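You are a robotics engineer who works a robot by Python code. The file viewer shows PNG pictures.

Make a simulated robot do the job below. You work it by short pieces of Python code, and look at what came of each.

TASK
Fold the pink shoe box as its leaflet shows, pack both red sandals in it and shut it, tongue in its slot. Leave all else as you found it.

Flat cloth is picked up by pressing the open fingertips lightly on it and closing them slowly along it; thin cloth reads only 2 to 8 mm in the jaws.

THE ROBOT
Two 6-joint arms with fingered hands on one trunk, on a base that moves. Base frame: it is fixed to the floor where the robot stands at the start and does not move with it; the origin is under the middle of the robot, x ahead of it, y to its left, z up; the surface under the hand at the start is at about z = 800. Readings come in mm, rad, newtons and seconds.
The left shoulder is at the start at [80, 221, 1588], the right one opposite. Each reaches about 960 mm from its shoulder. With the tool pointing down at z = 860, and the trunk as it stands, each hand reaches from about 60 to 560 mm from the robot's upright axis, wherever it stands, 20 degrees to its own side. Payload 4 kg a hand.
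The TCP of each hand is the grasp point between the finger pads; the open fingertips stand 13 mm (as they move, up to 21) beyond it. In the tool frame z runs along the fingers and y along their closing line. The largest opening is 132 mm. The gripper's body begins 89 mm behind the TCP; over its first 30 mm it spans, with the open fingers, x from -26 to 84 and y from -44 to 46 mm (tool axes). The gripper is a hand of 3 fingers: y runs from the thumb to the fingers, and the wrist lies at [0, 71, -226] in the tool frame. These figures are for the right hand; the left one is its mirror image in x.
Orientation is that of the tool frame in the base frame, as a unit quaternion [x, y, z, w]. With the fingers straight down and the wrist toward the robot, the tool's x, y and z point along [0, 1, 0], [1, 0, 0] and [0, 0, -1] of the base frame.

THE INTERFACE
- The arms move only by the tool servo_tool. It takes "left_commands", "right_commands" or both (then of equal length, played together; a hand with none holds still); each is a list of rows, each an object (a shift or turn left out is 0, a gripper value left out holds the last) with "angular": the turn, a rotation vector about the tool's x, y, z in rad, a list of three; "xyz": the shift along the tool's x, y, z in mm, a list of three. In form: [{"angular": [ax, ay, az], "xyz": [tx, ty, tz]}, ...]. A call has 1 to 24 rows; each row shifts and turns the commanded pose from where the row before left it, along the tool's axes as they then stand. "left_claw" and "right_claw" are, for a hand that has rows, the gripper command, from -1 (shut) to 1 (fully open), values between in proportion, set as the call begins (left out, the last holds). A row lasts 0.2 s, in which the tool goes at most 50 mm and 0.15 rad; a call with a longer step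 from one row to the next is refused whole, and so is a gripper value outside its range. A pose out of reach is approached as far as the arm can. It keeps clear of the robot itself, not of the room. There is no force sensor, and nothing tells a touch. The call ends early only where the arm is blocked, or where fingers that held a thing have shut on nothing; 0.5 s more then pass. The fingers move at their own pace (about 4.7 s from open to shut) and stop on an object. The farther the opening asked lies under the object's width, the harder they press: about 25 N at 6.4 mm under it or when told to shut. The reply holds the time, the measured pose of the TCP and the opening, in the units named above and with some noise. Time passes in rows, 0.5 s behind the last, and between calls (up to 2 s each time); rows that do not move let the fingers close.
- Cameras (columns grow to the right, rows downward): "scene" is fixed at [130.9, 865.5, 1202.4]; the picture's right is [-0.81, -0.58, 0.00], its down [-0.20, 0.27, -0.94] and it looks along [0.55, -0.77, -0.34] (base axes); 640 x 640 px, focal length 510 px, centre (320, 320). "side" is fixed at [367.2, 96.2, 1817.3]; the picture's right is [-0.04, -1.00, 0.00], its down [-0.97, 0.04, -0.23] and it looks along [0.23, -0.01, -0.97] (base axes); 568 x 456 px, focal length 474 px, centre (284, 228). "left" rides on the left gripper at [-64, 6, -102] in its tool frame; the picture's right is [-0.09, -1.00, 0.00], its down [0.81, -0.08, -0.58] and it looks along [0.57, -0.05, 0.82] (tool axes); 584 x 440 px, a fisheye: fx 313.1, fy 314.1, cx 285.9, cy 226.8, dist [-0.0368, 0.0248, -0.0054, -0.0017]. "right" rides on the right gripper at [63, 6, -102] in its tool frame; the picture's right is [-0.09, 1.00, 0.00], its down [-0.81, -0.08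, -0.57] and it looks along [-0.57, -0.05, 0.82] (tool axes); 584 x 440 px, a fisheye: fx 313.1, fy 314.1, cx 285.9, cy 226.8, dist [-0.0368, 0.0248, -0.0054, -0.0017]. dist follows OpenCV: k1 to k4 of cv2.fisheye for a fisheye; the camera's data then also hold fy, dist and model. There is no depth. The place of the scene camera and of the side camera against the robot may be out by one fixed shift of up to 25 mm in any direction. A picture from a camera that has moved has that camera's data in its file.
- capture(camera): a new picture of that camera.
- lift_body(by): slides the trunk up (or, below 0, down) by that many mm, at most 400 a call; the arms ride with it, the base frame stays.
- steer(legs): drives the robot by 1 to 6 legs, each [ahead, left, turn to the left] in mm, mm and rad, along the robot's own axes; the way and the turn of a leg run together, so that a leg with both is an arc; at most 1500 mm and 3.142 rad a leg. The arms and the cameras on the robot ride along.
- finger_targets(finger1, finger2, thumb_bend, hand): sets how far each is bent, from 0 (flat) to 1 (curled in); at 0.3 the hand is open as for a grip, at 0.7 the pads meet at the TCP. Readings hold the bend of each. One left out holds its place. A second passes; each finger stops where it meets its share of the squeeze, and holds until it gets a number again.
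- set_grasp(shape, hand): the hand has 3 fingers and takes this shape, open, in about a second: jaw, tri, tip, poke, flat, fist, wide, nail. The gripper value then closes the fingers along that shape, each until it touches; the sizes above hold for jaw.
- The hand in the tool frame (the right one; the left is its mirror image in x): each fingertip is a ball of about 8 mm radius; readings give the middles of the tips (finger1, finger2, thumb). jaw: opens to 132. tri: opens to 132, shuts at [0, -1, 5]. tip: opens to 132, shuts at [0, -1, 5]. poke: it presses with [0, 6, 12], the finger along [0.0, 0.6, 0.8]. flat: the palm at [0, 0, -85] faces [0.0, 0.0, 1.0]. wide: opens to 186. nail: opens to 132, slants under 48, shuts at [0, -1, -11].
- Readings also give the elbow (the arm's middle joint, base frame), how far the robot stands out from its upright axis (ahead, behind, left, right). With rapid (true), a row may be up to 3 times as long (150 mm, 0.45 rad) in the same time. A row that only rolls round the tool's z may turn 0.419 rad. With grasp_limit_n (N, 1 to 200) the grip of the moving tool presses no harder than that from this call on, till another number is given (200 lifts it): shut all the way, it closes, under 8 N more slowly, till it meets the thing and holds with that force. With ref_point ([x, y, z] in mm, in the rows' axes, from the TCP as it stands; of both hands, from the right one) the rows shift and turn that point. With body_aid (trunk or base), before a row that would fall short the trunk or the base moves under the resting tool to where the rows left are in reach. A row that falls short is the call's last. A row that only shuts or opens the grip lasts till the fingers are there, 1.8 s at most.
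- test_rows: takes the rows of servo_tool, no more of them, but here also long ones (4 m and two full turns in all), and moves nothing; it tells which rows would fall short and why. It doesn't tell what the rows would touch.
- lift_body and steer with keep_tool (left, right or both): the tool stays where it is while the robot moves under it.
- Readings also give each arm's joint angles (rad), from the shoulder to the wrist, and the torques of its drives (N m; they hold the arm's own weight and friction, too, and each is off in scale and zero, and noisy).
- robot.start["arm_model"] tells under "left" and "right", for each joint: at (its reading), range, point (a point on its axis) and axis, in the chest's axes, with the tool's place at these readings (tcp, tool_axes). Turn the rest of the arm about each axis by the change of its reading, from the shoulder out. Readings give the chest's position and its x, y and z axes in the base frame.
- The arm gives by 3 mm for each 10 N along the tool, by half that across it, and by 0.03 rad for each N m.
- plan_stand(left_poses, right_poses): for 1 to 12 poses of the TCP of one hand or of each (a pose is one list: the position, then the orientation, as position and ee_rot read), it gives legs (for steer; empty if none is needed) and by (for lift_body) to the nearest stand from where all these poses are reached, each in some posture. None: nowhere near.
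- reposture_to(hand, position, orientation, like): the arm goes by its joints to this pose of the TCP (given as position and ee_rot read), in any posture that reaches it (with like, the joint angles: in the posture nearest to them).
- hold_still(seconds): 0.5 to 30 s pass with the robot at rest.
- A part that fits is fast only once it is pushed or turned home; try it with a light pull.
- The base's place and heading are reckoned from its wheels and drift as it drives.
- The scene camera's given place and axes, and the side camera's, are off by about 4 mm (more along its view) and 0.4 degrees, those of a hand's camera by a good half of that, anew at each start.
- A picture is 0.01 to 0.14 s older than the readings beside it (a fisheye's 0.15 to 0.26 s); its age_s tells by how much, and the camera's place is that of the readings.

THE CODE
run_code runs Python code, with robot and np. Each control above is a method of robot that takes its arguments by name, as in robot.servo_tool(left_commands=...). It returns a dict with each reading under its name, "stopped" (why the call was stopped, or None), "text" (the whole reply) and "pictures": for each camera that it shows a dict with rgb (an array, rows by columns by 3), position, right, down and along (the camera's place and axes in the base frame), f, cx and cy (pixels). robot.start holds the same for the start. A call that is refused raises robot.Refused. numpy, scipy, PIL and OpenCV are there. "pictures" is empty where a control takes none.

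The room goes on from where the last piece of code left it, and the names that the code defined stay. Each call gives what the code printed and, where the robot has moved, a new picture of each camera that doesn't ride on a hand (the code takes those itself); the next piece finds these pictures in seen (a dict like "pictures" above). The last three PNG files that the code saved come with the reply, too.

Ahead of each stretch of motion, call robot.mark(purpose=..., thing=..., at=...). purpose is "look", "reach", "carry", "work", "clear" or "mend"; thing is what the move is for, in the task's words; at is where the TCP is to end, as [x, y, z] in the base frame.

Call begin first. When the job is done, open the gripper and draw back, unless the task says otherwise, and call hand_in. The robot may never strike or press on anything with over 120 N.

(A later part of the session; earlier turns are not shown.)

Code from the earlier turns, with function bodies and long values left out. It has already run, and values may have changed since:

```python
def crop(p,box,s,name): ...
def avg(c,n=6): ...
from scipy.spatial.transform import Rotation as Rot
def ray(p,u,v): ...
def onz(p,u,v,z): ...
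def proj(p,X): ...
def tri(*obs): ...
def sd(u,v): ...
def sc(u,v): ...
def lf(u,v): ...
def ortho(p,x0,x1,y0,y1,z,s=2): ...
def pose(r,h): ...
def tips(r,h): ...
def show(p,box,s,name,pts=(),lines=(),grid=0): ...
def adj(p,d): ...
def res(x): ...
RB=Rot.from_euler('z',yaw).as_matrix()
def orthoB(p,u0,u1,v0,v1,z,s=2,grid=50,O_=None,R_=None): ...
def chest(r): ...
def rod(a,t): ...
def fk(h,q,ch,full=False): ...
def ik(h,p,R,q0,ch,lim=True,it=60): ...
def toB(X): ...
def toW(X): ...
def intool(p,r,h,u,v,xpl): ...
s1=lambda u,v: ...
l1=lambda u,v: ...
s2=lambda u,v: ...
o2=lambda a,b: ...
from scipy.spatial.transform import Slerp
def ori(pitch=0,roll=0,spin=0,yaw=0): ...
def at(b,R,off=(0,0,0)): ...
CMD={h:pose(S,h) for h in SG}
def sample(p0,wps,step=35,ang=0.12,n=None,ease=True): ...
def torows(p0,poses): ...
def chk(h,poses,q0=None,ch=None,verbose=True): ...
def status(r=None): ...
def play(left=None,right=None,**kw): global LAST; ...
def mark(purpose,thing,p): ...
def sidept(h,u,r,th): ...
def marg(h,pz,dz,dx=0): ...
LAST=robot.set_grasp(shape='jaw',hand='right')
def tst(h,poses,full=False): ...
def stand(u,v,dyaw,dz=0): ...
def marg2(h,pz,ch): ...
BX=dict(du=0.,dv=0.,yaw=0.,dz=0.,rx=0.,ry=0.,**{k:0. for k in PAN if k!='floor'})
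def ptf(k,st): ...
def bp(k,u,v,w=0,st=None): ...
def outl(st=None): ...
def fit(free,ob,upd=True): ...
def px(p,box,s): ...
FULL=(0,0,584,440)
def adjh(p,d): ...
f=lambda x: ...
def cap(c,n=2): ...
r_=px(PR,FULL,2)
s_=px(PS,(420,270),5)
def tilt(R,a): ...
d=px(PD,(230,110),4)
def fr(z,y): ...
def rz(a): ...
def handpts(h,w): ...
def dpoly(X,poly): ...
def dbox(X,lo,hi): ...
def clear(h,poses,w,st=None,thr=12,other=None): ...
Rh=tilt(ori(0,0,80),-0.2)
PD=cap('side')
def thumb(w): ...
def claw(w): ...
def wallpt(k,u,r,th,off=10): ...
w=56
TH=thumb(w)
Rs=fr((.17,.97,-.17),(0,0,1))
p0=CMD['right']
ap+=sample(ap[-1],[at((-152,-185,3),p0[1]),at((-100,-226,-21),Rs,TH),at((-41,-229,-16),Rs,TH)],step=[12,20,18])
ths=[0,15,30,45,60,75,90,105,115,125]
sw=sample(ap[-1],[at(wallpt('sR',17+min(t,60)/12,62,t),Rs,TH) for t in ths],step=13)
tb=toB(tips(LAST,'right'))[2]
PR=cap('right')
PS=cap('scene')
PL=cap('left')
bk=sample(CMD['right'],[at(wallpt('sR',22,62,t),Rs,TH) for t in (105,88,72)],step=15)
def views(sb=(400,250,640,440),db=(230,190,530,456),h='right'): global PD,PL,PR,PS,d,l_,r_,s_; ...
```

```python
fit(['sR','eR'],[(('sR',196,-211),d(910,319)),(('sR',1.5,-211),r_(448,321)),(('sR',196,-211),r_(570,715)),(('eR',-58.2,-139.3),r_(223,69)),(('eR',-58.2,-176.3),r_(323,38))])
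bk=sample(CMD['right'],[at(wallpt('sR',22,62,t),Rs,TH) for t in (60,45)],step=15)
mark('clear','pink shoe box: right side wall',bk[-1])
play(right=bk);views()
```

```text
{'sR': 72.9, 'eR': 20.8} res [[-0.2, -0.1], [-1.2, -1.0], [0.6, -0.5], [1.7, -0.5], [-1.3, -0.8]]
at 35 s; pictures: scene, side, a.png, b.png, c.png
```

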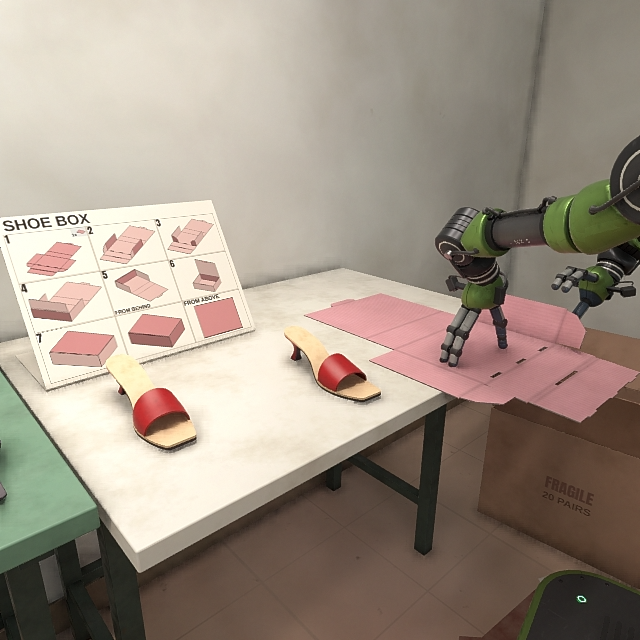

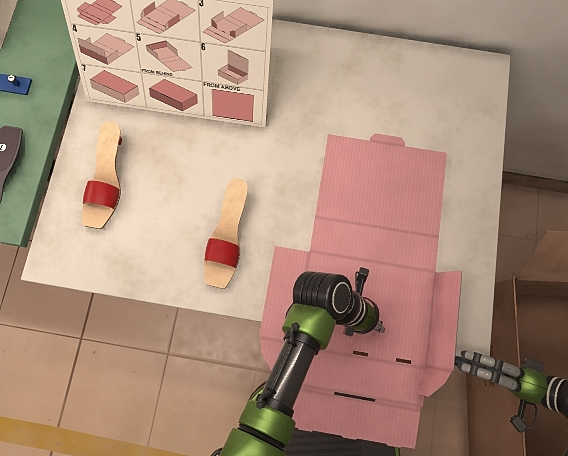

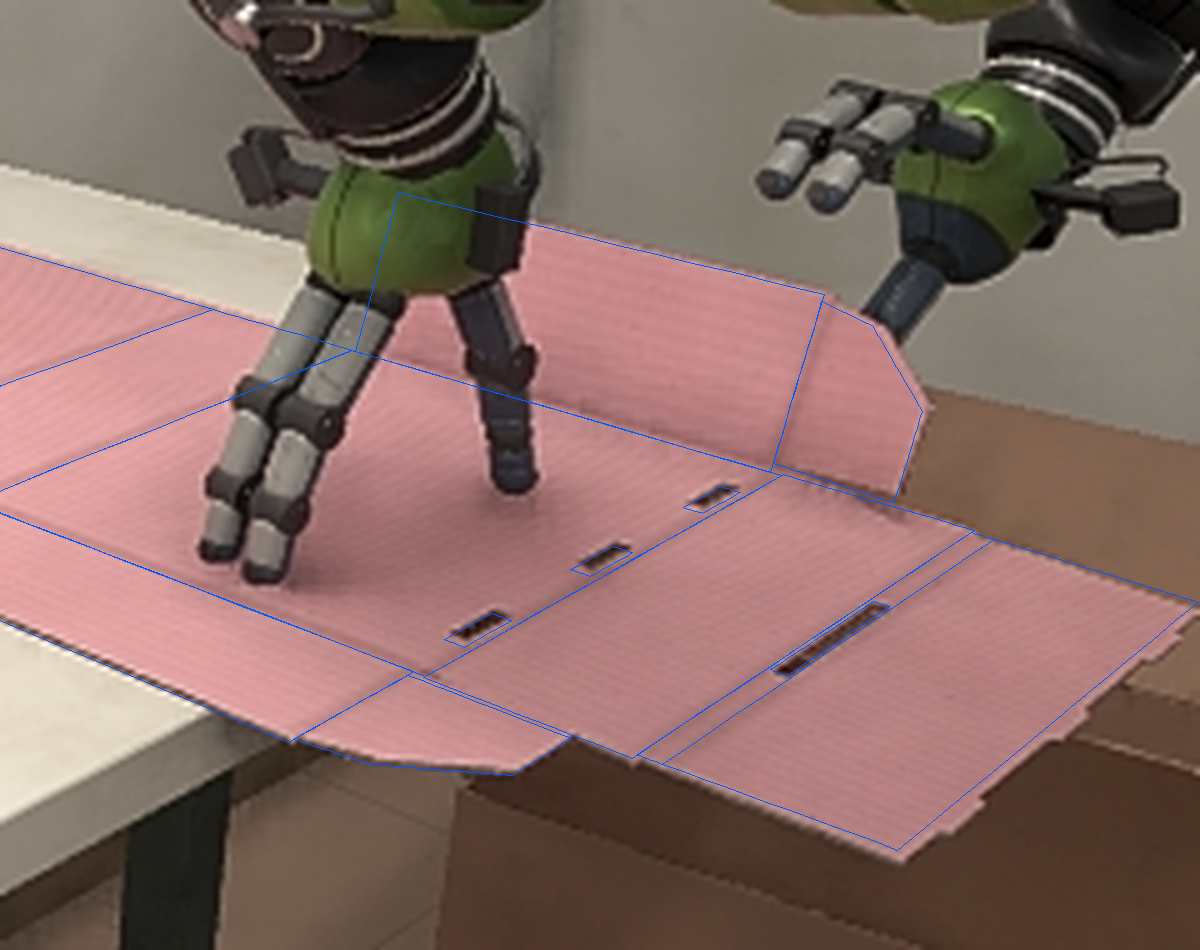

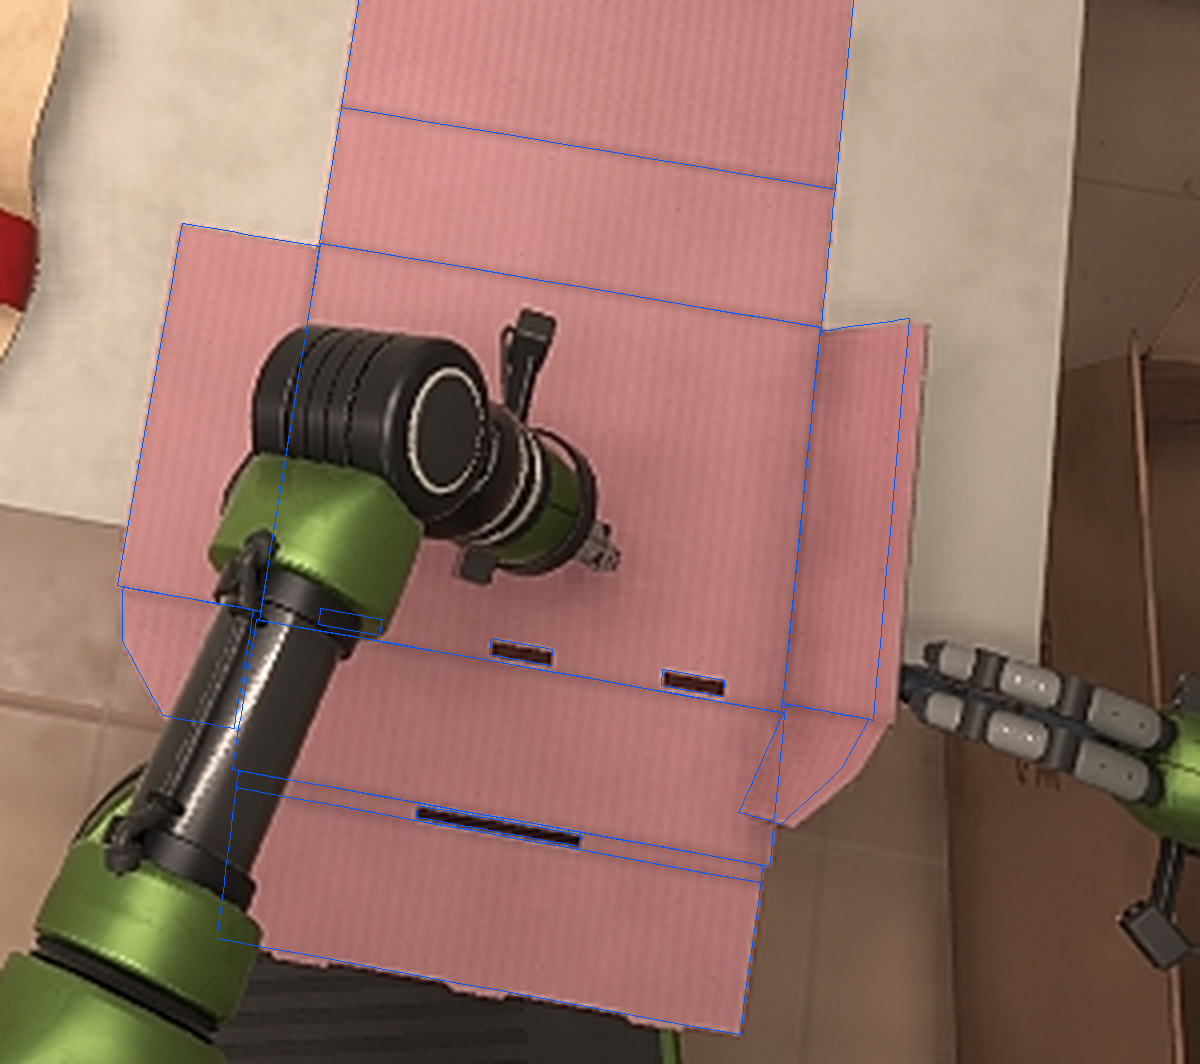

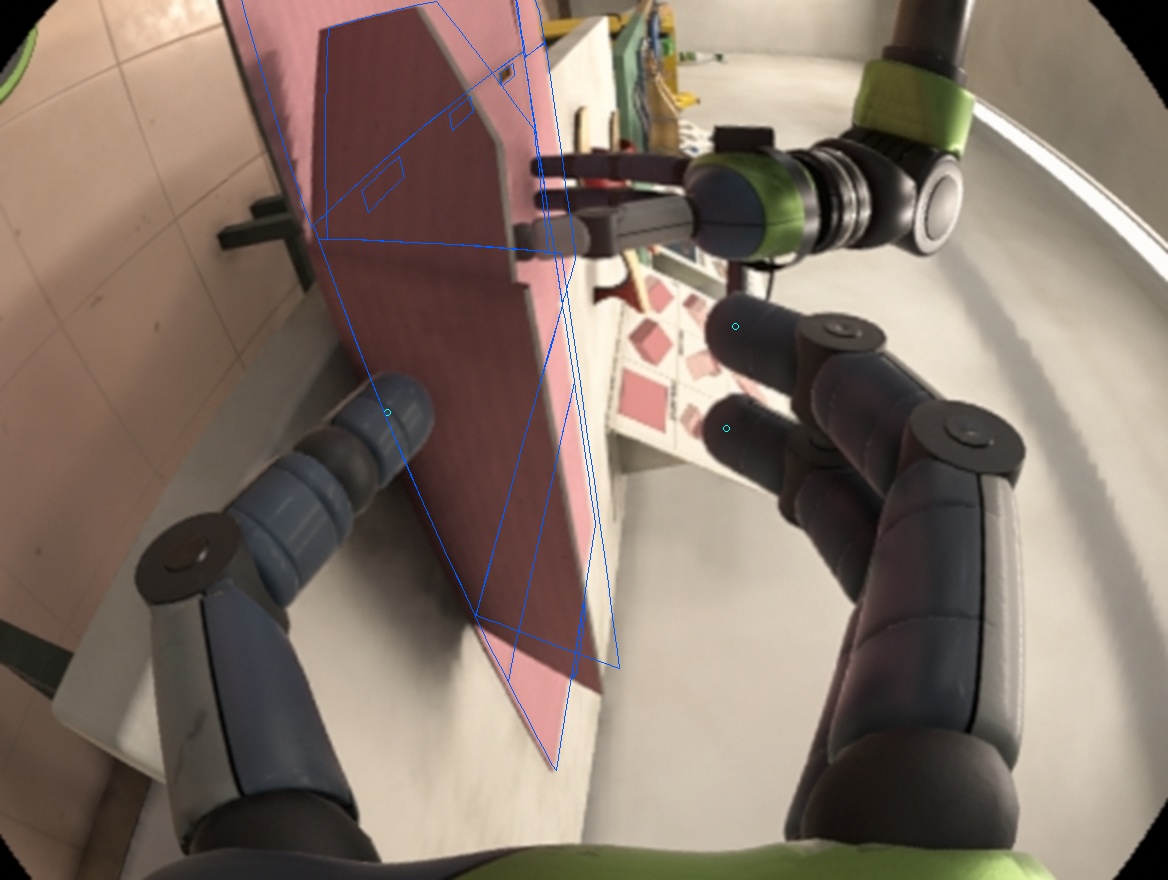

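```python
fit(['sR','eR'],[(('sR',196,-211),d(927,324)),(('sR',1.5,-211),d(893,724)),(('sR',1.5,-211),r_(528,283)),(('sR',196,-211),r_(603,695)),(('eR',-58.2,-139.3),r_(319,31)),(('eR',-58.2,-176.3),r_(422,6))])
```

```text
{'sR': 63.1, 'eR': 18.1} res [[0.7, 0.0], [0.5, -0.0], [-0.3, -0.1], [1.3, -1.3], [3.4, -2.7], [-1.8, -1.9]]
at 35 s; pictures: none, as the robot has not moved
```

```python
def slerp(A,B_,t): return Slerp([0,1],Rot.from_matrix([A,B_]))(np.clip(t,0,1)).as_matrix()
Re=ori(20,28)
ths=[60,75,90,105,120,135,150]
sw=sample(CMD['right'],[at(wallpt('sR',24,62,t),slerp(Rs,Re,(t-45)/105),TH) for t in ths],step=14,ang=.14)
sw2=sample(sw[-1],[at(wallpt('sR',24,62,165),Re,TH)],step=8,ease=False)
chk('right',sw+sw2);t=tst('right',sw+sw2);print(t)
clear('right',sw[-3:]+sw2,56,dict(BX,sR=165,eR=0),other=([CMD['left']],132));clear('right',sw,56,dict(BX,sR=165,eR=0),other=([CMD['left']],132))
if 'every row' in t:
    mark('work','pink shoe box: crease the right side wall',sw2[-1])
    play(right=sw);status()
    e=np.linalg.norm(tips(LAST,'right')[2]-toW(wallpt('sR',24,62,150)));print('thumb lag',e)
    BX['sR']=150
    if e<5:
        play(right=sw2);status();BX['sR']=165;print(np.linalg.norm(tips(LAST,'right')[2]-toW(wallpt('sR',24,62,165))))
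    BX['eR']=5;views()
```

```text
right n 15 err 0.0002 14 min [ 0.14 -0.39  1.42  0.43 -1.75 -2.15] max [ 0.92 -0.22  1.79  0.56 -1.59 -0.03] dq 0.22
every row is in reach
right {'sR': (0.3, 5, 'th2'), 'other': (42.9, 5, 'th2')}
right {'other': (52.4, 11, 'th2')}
t 38.3 stopped None chest [-0.9, -1.9, 1527.2]
left B [15.7  9.6 11.4] err [ 1.7 -0.4  3.9] rot [-0.3 -0.3 -0.1] w 132.0 [0.3, 0.29, 0.3]
   tipsB [[40.8, 80.4, 6.0], [17.6, 85.3, 6.9], [2.6, -61.8, 6.4]] tool [[-12.3, 74.1, 5.4], [11.5, 74.9, 4.4], [0.4, -72.6, 5.1]]
   q [-0.476, 0.106, 0.0, 1.222, 0.723, -1.328, 1.471] tau [-1.39, 4.46, -0.02, 1.51, 0.72, -0.41, 0.04]
right B [  -5.6 -131.3   60.4] err [-5.  -4.8  6.8] rot [-0.3  1.1  0.7] w 52.5 [0.53, 0.53, 0.54]
   tipsB [[29.9, -123.7, 72.3], [29.1, -144.8, 60.5], [-35.4, -125.9, 49.4]] tool [[12.2, 35.9, 4.8], [-11.9, 34.9, 5.1], [-0.2, -32.2, 2.1]]
   q [0.187, -0.305, 0.0, 1.731, 0.471, -1.801, -0.045] tau [-3.9, 2.59, -0.52, 1.37, 2.61, 1.71, -0.42]
thumb lag 12.582644821236347
at 38 s; pictures: scene, side, a.png, b.png, c.png
```

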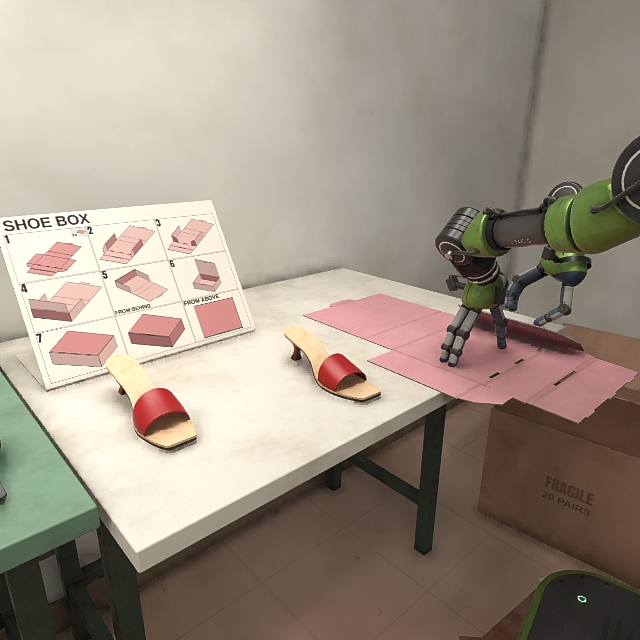

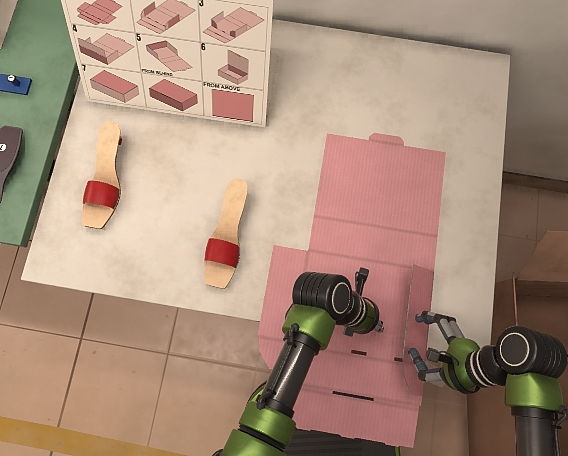

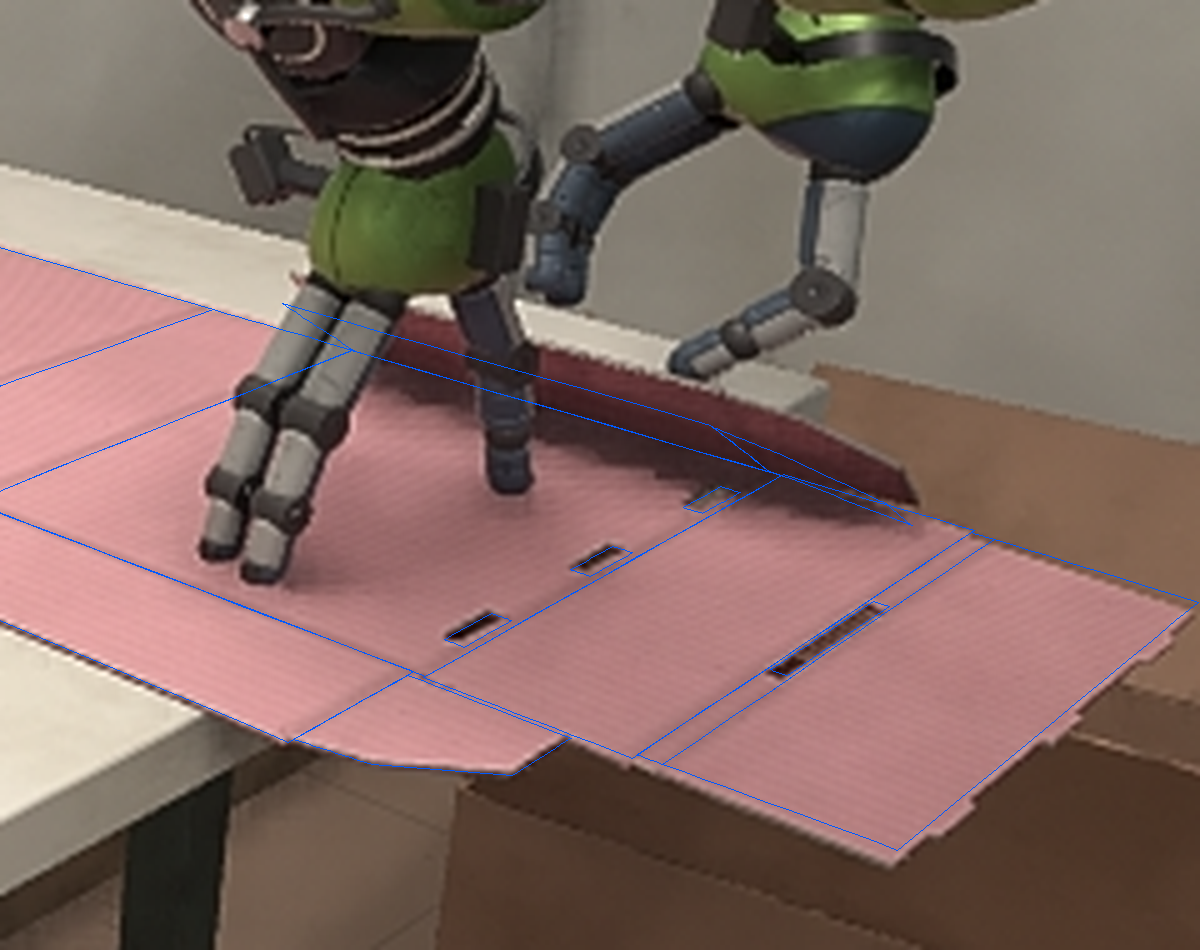

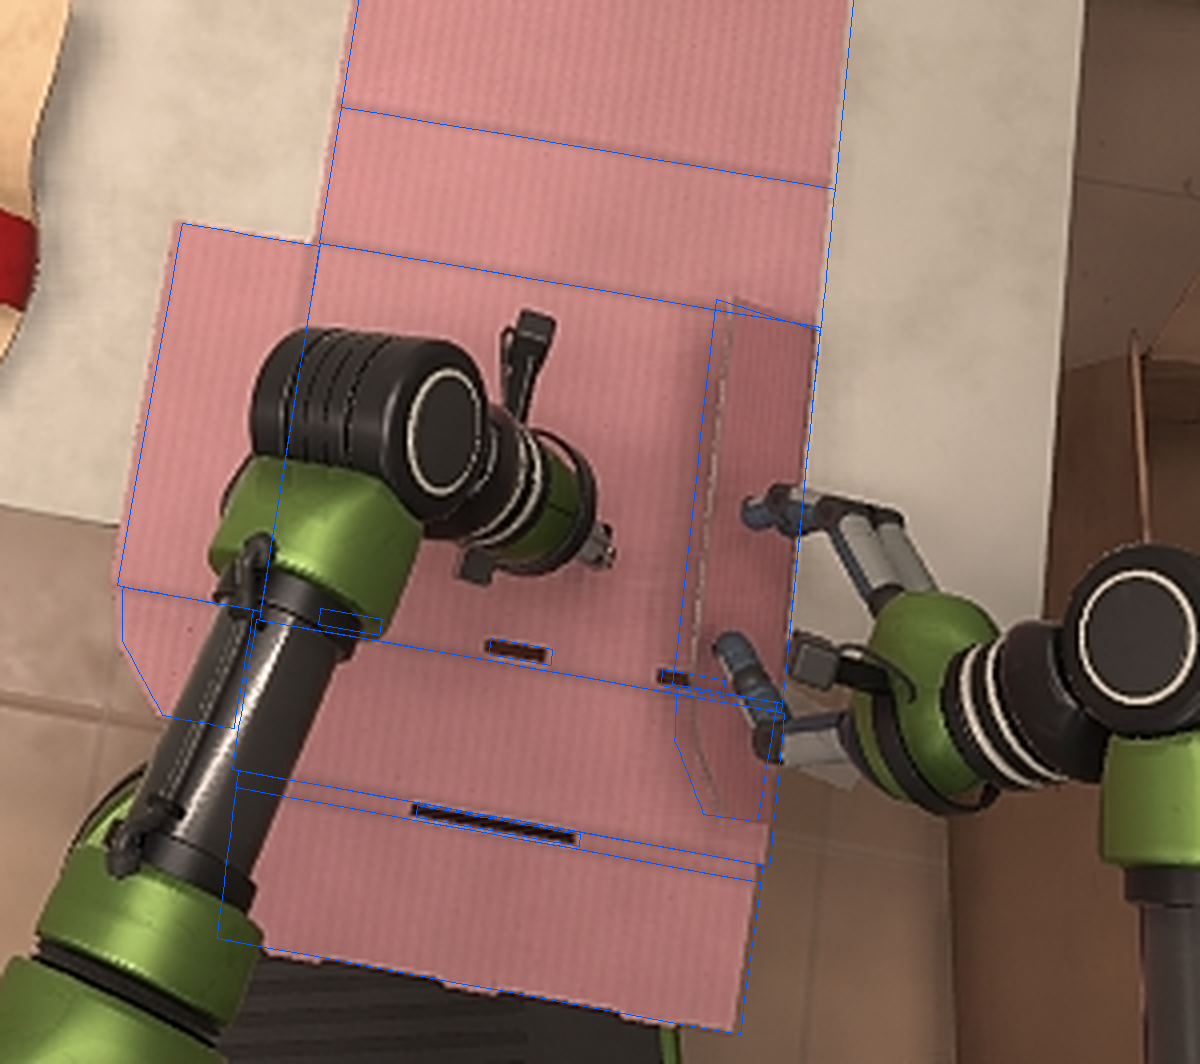

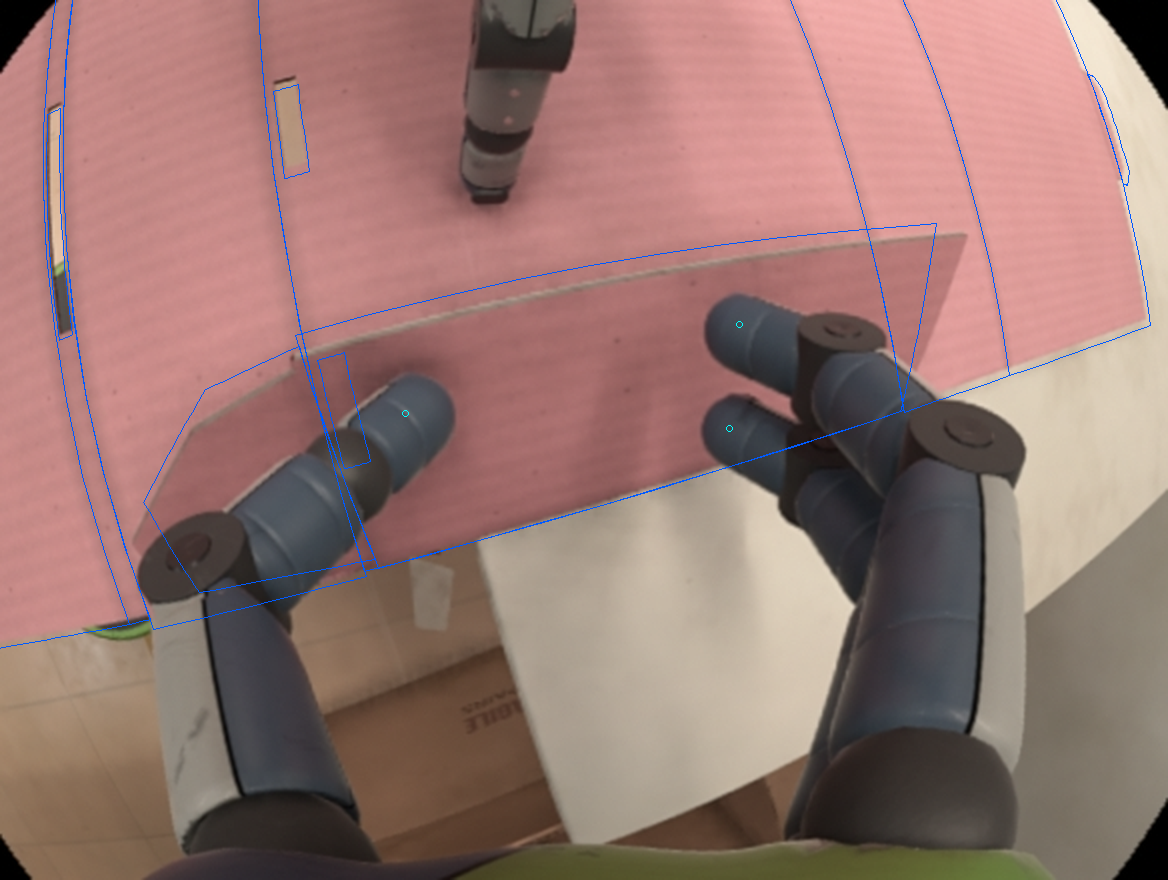

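```python
BX['dv']=-29.5
fit(['sR'],[(('sR',196,-211),d(733,297)),(('sR',1.5,-211),r_(292,355)),(('sR',196,-211),r_(966,234))])
bk=sample(CMD['right'],[at(wallpt('sR',24,62,t),Re,TH) for t in (130,110,90,72,58)],step=18)
print(tst('right',bk));clear('right',bk[-1:],56,dict(BX,sR=70))
mark('clear','pink shoe box: right side wall',bk[-1])
play(right=bk);BX['sR']=71;status();views()
```

```text
{'sR': 139.3} res [[0.0, 0.3], [-0.7, 0.3], [-0.5, 0.1]]
every row is in reach
right {'sR': (7.8, 0, 'f12')}
t 40.4 stopped None chest [0.4, -0.3, 1527.0]
left B [15.8  9.8 10.6] err [ 1.8 -0.2  3.1] rot [ 0.  -0.1 -0.1] w 130.5 [0.3, 0.3, 0.31]
   tipsB [[41.0, 80.6, 5.5], [17.0, 84.8, 4.2], [2.6, -63.7, 6.5]] tool [[-12.3, 74.1, 5.4], [12.0, 74.0, 6.7], [0.1, -74.7, 3.8]]
   q [-0.483, 0.105, 0.0, 1.225, 0.714, -1.326, 1.484] tau [-0.85, 5.71, -0.36, 1.65, 0.08, 0.1, -0.1]
right B [  -3.1 -213.4   60.7] err [-2.6  0.6 -0.5] rot [-0.1 -0.  -0.2] w 55.4 [0.53, 0.53, 0.53]
   tipsB [[32.2, -206.4, 73.3], [31.3, -227.4, 61.5], [-36.8, -205.1, 45.4]] tool [[12.2, 35.9, 4.8], [-11.9, 34.9, 5.1], [0.1, -37.6, 4.8]]
   q [0.51, -0.288, 0.0, 1.721, 0.351, -1.913, -0.342] tau [-1.59, 3.59, -0.32, 6.94, 0.57, -0.45, -0.08]
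at 40 s; pictures: scene, side, a.png, b.png, c.png
```

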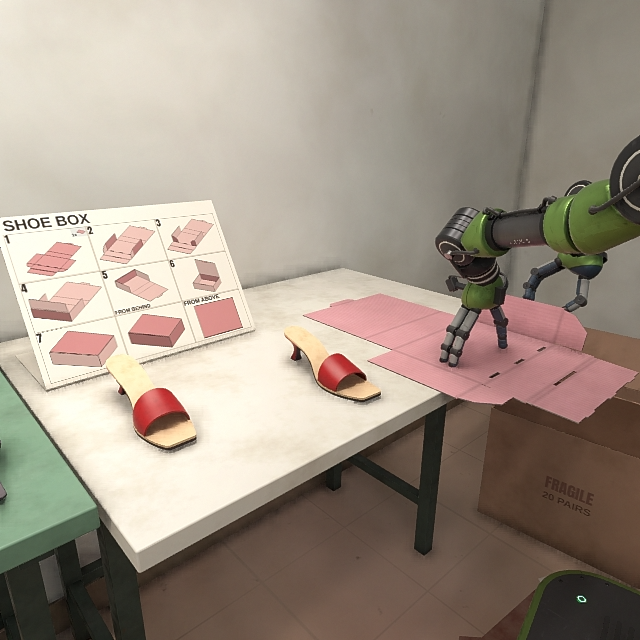

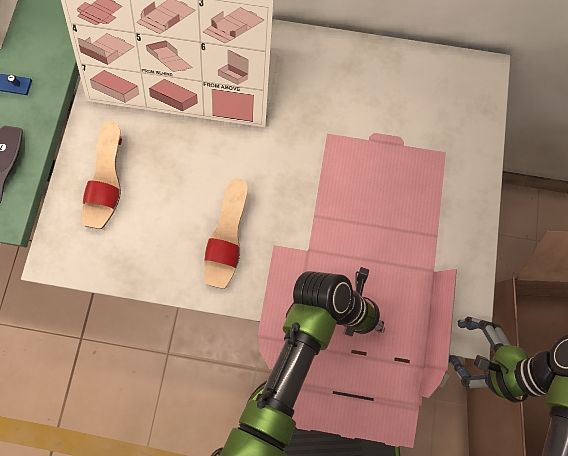

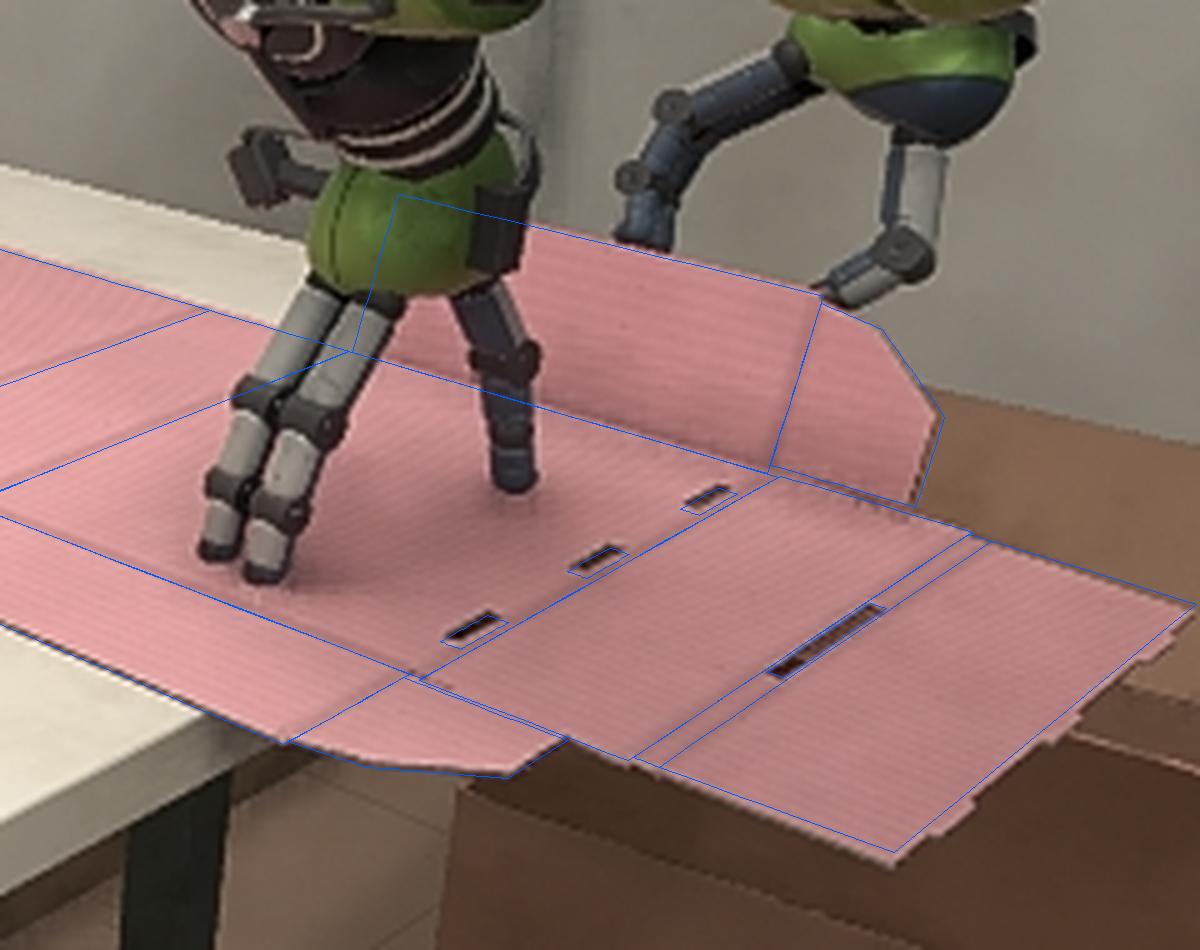

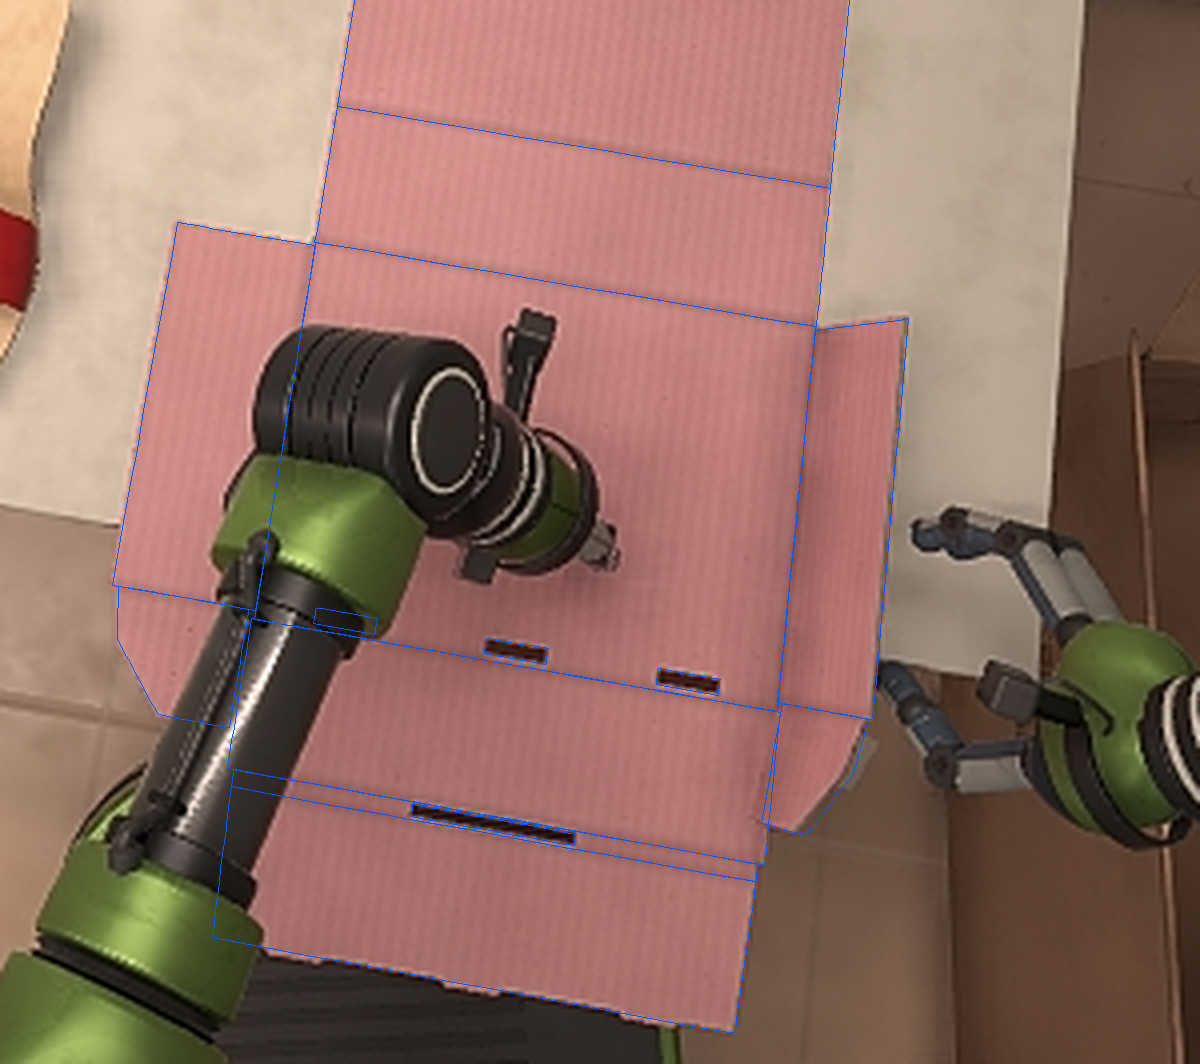

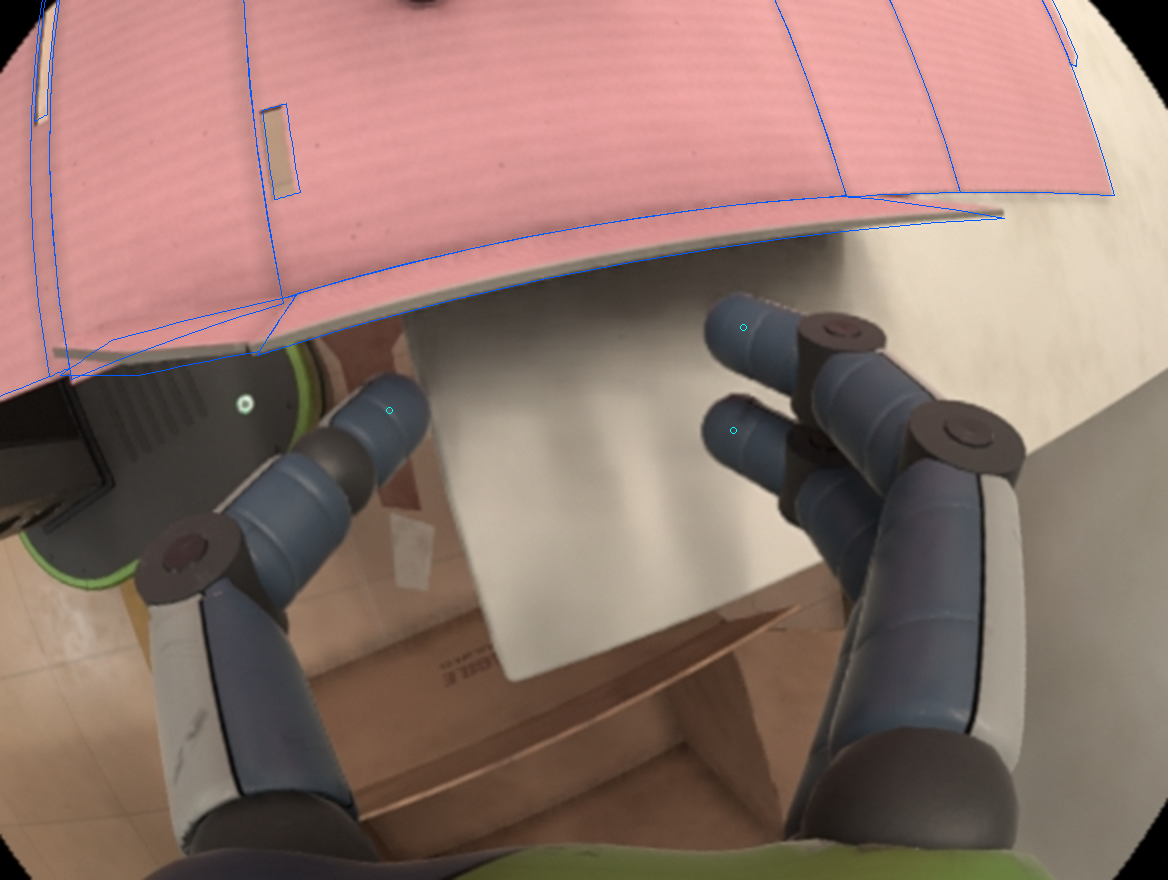

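```python
BX.update(sR=71.7,eR=12)
Rl=ori(0,-40,80);F1L=(-12,w/2+8,5)
RhR=tilt(ori(0,0,-80),-0.2)
hp=bp('floor',105,-42)
mr=sample(CMD['right'],[at((2,-212,100),ori(18,22,-20)),at((25,-150,112),ori(6,8,-58)),at((hp[0],hp[1]-4,75),RhR),at((hp[0],hp[1],22),RhR),at((hp[0],hp[1],8),RhR)],step=[25,30,30,25,6],ang=.135)
w0=wallpt('sL',18,64,0)
ml=sample(CMD['left'],[at((12,18,36),Rh),at((-25,110,50),ori(0,-18,80)),at((w0[0]-1,w0[1]+33,22),Rl,F1L),at((w0[0]-1,w0[1]+29,-13),Rl,F1L),at((w0[0]-1,w0[1]+2,-19),Rl,F1L)],step=[15,30,30,16,12],ang=.135,n=len(mr))
swl=sample(ml[-1],[at(wallpt('sL',17+min(t,60)/12,64-min(t,60)/30,t,9),Rl,F1L) for t in[0,15,30,45,60,75,90,105,120,130,137]],step=13)
chk('right',mr);print(tst('right',mr));chk('left',ml+swl);print(tst('left',ml+swl))
clear('right',mr[:4],75,other=(ml,120));clear('right',mr[3:],132,other=(ml[3:],100))
clear('left',ml[:5],120);clear('left',ml[5:9],90);clear('left',ml[8:],62)
for t,i in((137,-1),):clear('left',[swl[i]],56,dict(BX,sL=t),other=([mr[-1]],132))
print(len(mr),len(ml),len(swl))
```

```text
right n 17 err 0.0499 2 min [-0.1  -0.28  1.38  0.38 -2.01 -0.26] max [ 0.51 -0.05  1.85  0.75 -1.31  1.65] dq 0.2
right hand would fall short: row 3 (row 3: joint 5 at its end (1 is at the shoulder); short by 7.0 mm and 0.07 rad; another posture of the arm reaches the last pose; with body_aid the robot looks for a place from which the rows are in reach)
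left n 31 err 0.0672 10 min [-0.48 -0.06  0.77  0.71 -2.01  0.67] max [ 0.34  0.19  1.41  1.3  -1.34  1.52] dq 0.13
left hand would fall short: row 6 (row 6: joint 5 at its end (1 is at the shoulder); short by 12.0 mm and 0.07 rad; another posture of the arm reaches the last pose; with body_aid the robot looks for a place from which the rows are in reach)
right {'sR': (-0.4, 1, 'th2'), 'eR': (9.4, 1, 'th2')}
right {'table': (-5.3, 13, 'th2'), 'floor': (-5.4, 13, 'th2'), 'sR': (10.2, 13, 'f22')}
left {'table': (1.4, 0, 'th2'), 'floor': (1.3, 0, 'th2')}
left {}
left {'table': (3.1, 7, 'f11'), 'sL': (5.1, 8, 'f12'), 'eL': (11.0, 8, 'f22')}
left {'sL': (0.3, 0, 'f12'), 'eL': (0.5, 0, 'f22')}
17 17 14
at 40 s; pictures: scene, side
```

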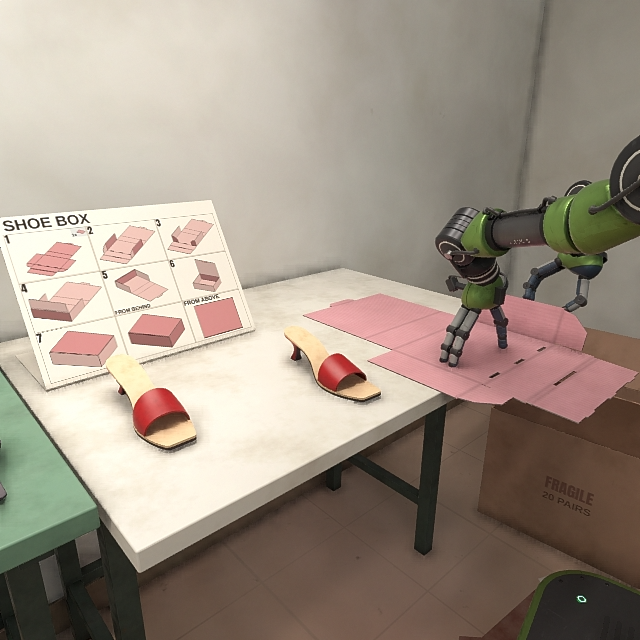

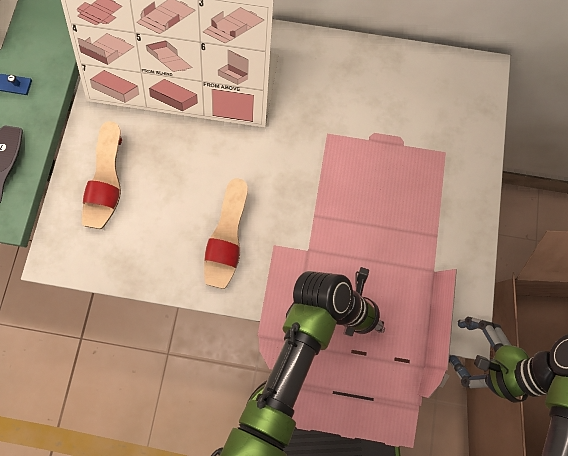

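```python
for o in[(0,-30,80),(0,-30,95),(15,-30,90),(15,-35,100),(20,-35,100),(20,-40,105),(25,-35,95)]:
    R=ori(*o);print(o,[marg2('left',at(p,R,F1L),chest(LAST)) for p in[(w0[0],w0[1]+33,22),(w0[0],w0[1],-19),wallpt('sL',20,62,45),wallpt('sL',20,62,90)]])
```

```text
(0, -30, 80) [' 0.27  0.03 -1.97/633 ', ' 0.18  0.05 -1.83/660 ', ' 0.14 -0.04 -1.89/612 ', ' 0.03 -0.10 -1.83/584 ']
(0, -30, 95) [' 0.27 -0.00 -1.83/627 ', ' 0.18  0.02 -1.70/654 ', ' 0.15 -0.07 -1.75/606 ', ' 0.03 -0.12 -1.67/578 ']
(15, -30, 90) [' 0.35 -0.13 -1.77/609 ', ' 0.25 -0.11 -1.63/637 ', ' 0.20 -0.20 -1.66/587 ', ' 0.06 -0.26 -1.55/558 ']
(15, -35, 100) [' 0.39 -0.11 -1.74/621 ', ' 0.29 -0.08 -1.62/649 ', ' 0.25 -0.18 -1.63/598 ', ' 0.11 -0.25 -1.52/568 ']
(20, -35, 100) [' 0.41 -0.14 -1.71/618 ', ' 0.31 -0.12 -1.59/647 ', ' 0.27 -0.22 -1.59/595 ', ' 0.12 -0.29 -1.46/565 ']
(20, -40, 105) [' 0.45 -0.11 -1.73/631 ', ' 0.35 -0.08 -1.62/660 ', ' 0.31 -0.19 -1.61/608 ', ' 0.16 -0.27 -1.48/577 ']
(25, -35, 95) [' 0.44 -0.17 -1.73/618 ', ' 0.33 -0.14 -1.60/647 ', ' 0.28 -0.25 -1.60/595 ', ' 0.12 -0.32 -1.46/565 ']
at 40 s; pictures: none, as the robot has not moved
```

```python
Rl=ori(10,-35,98)
mr=sample(CMD['right'],[at((-2,-228,100),ori(20,18,-22)),at((18,-185,118),ori(12,6,-52)),at((hp[0]-4,hp[1]-12,98),RhR),at((hp[0],hp[1],55),RhR),at((hp[0],hp[1],20),RhR),at((hp[0],hp[1],8),RhR)],step=[25,30,35,30,25,6],ang=.135)
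ml=sample(CMD['left'],[at((12,18,36),Rh),at((-28,110,50),ori(5,-17,89)),at((w0[0]-1,w0[1]+33,22),Rl,F1L),at((w0[0]-1,w0[1]+29,-13),Rl,F1L),at((w0[0]-1,w0[1]+2,-20),Rl,F1L)],step=[15,30,30,16,12],ang=.135,n=len(mr))
swl=sample(ml[-1],[at(wallpt('sL',17+min(t,60)/12,64-min(t,60)/30,t,9),Rl,F1L) for t in[0,15,30,45,60,75,90,105,120,130,137]],step=13)
chk('right',mr);print(tst('right',mr));chk('left',ml+swl);print(tst('left',ml+swl))
clear('right',mr[:4],75,other=(ml,120));clear('right',mr[3:],132,other=(ml[3:],100))
clear('left',ml[:5],120);clear('left',ml[5:9],90);clear('left',ml[8:],62)
clear('left',[swl[-1]],56,dict(BX,sL=137),other=([mr[-1]],132))
print(len(mr),len(ml),len(swl))
```

```text
right n 17 err 0.0117 3 min [-0.1  -0.31  1.38  0.37 -2.01 -0.27] max [ 0.53 -0.05  1.92  0.72 -1.31  1.67] dq 0.21
every row is in reach
left n 31 err 0.0001 5 min [-0.48 -0.21  1.06  0.71 -1.79  0.92] max [ 0.36  0.11  1.52  1.36 -1.34  1.52] dq 0.13
every row is in reach
right {'sR': (10.6, 1, 'th2')}
right {'table': (-5.3, 13, 'th2'), 'floor': (-5.4, 13, 'th2'), 'sR': (9.9, 0, 'th2')}
left {'table': (1.4, 0, 'th2'), 'floor': (1.3, 0, 'th2')}
left {}
left {'table': (7.4, 5, 'f12'), 'sL': (4.4, 8, 'f12'), 'eL': (5.6, 8, 'f22')}
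left {'sL': (-3.4, 0, 'f22'), 'eL': (-4.3, 0, 'f22'), 'other': (63.6, 0, 'th2')}
17 17 14
at 40 s; pictures: scene, side
```

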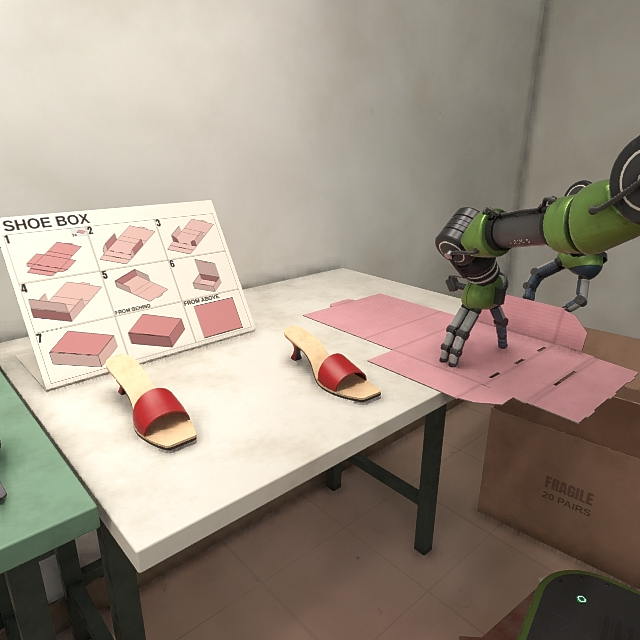

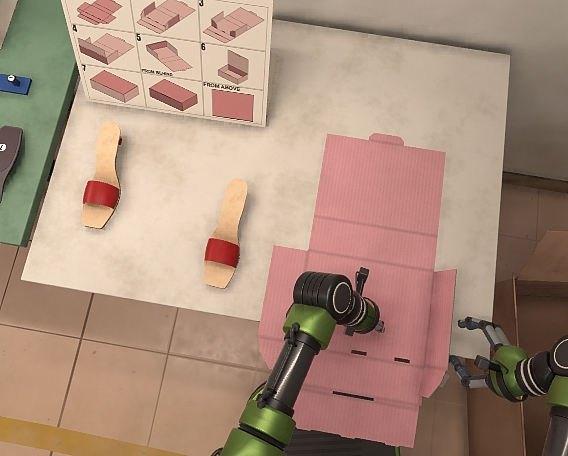

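```python
mark('reach','pink shoe box: floor and left side wall',ml[-1])
play(ml,mr,left_claw=claw(w),right_claw=1);status();views(h='left')
```

```text
t 44.2 stopped None chest [1.8, 1.2, 1527.5]
left B [-49.7 145.4   5. ] err [-1.1  1.9  0.5] rot [0.1 0.  0. ] w 55.3 [0.53, 0.53, 0.53]
   tipsB [[-41.5, 173.4, -20.3], [-66.1, 168.2, -20.2], [-43.8, 113.0, 23.8]] tool [[-12.4, 36.0, 6.1], [12.7, 35.2, 4.7], [0.0, -37.7, 4.1]]
   q [0.286, -0.045, 0.0, 1.094, 1.222, -1.676, 0.932] tau [-0.02, 5.3, 0.34, 4.69, 0.91, -0.45, -0.06]
right B [ 46.2 -68.7   9.9] err [-0.8  2.8  1.9] rot [ 0.1 -0.2  0.1] w 131.7 [0.29, 0.29, 0.29]
   tipsB [[71.7, -140.3, 4.8], [47.7, -145.1, 5.6], [33.0, 5.9, 6.2]] tool [[12.6, 75.0, 5.3], [-11.9, 75.5, 4.4], [0.1, -75.8, 3.6]]
   q [-0.106, -0.059, 0.0, 1.412, 0.716, -1.306, 1.538] tau [-1.37, 6.66, -0.52, 3.67, 0.03, 0.45, -0.29]
at 44 s; pictures: scene, side, a.png, b.png, c.png
```

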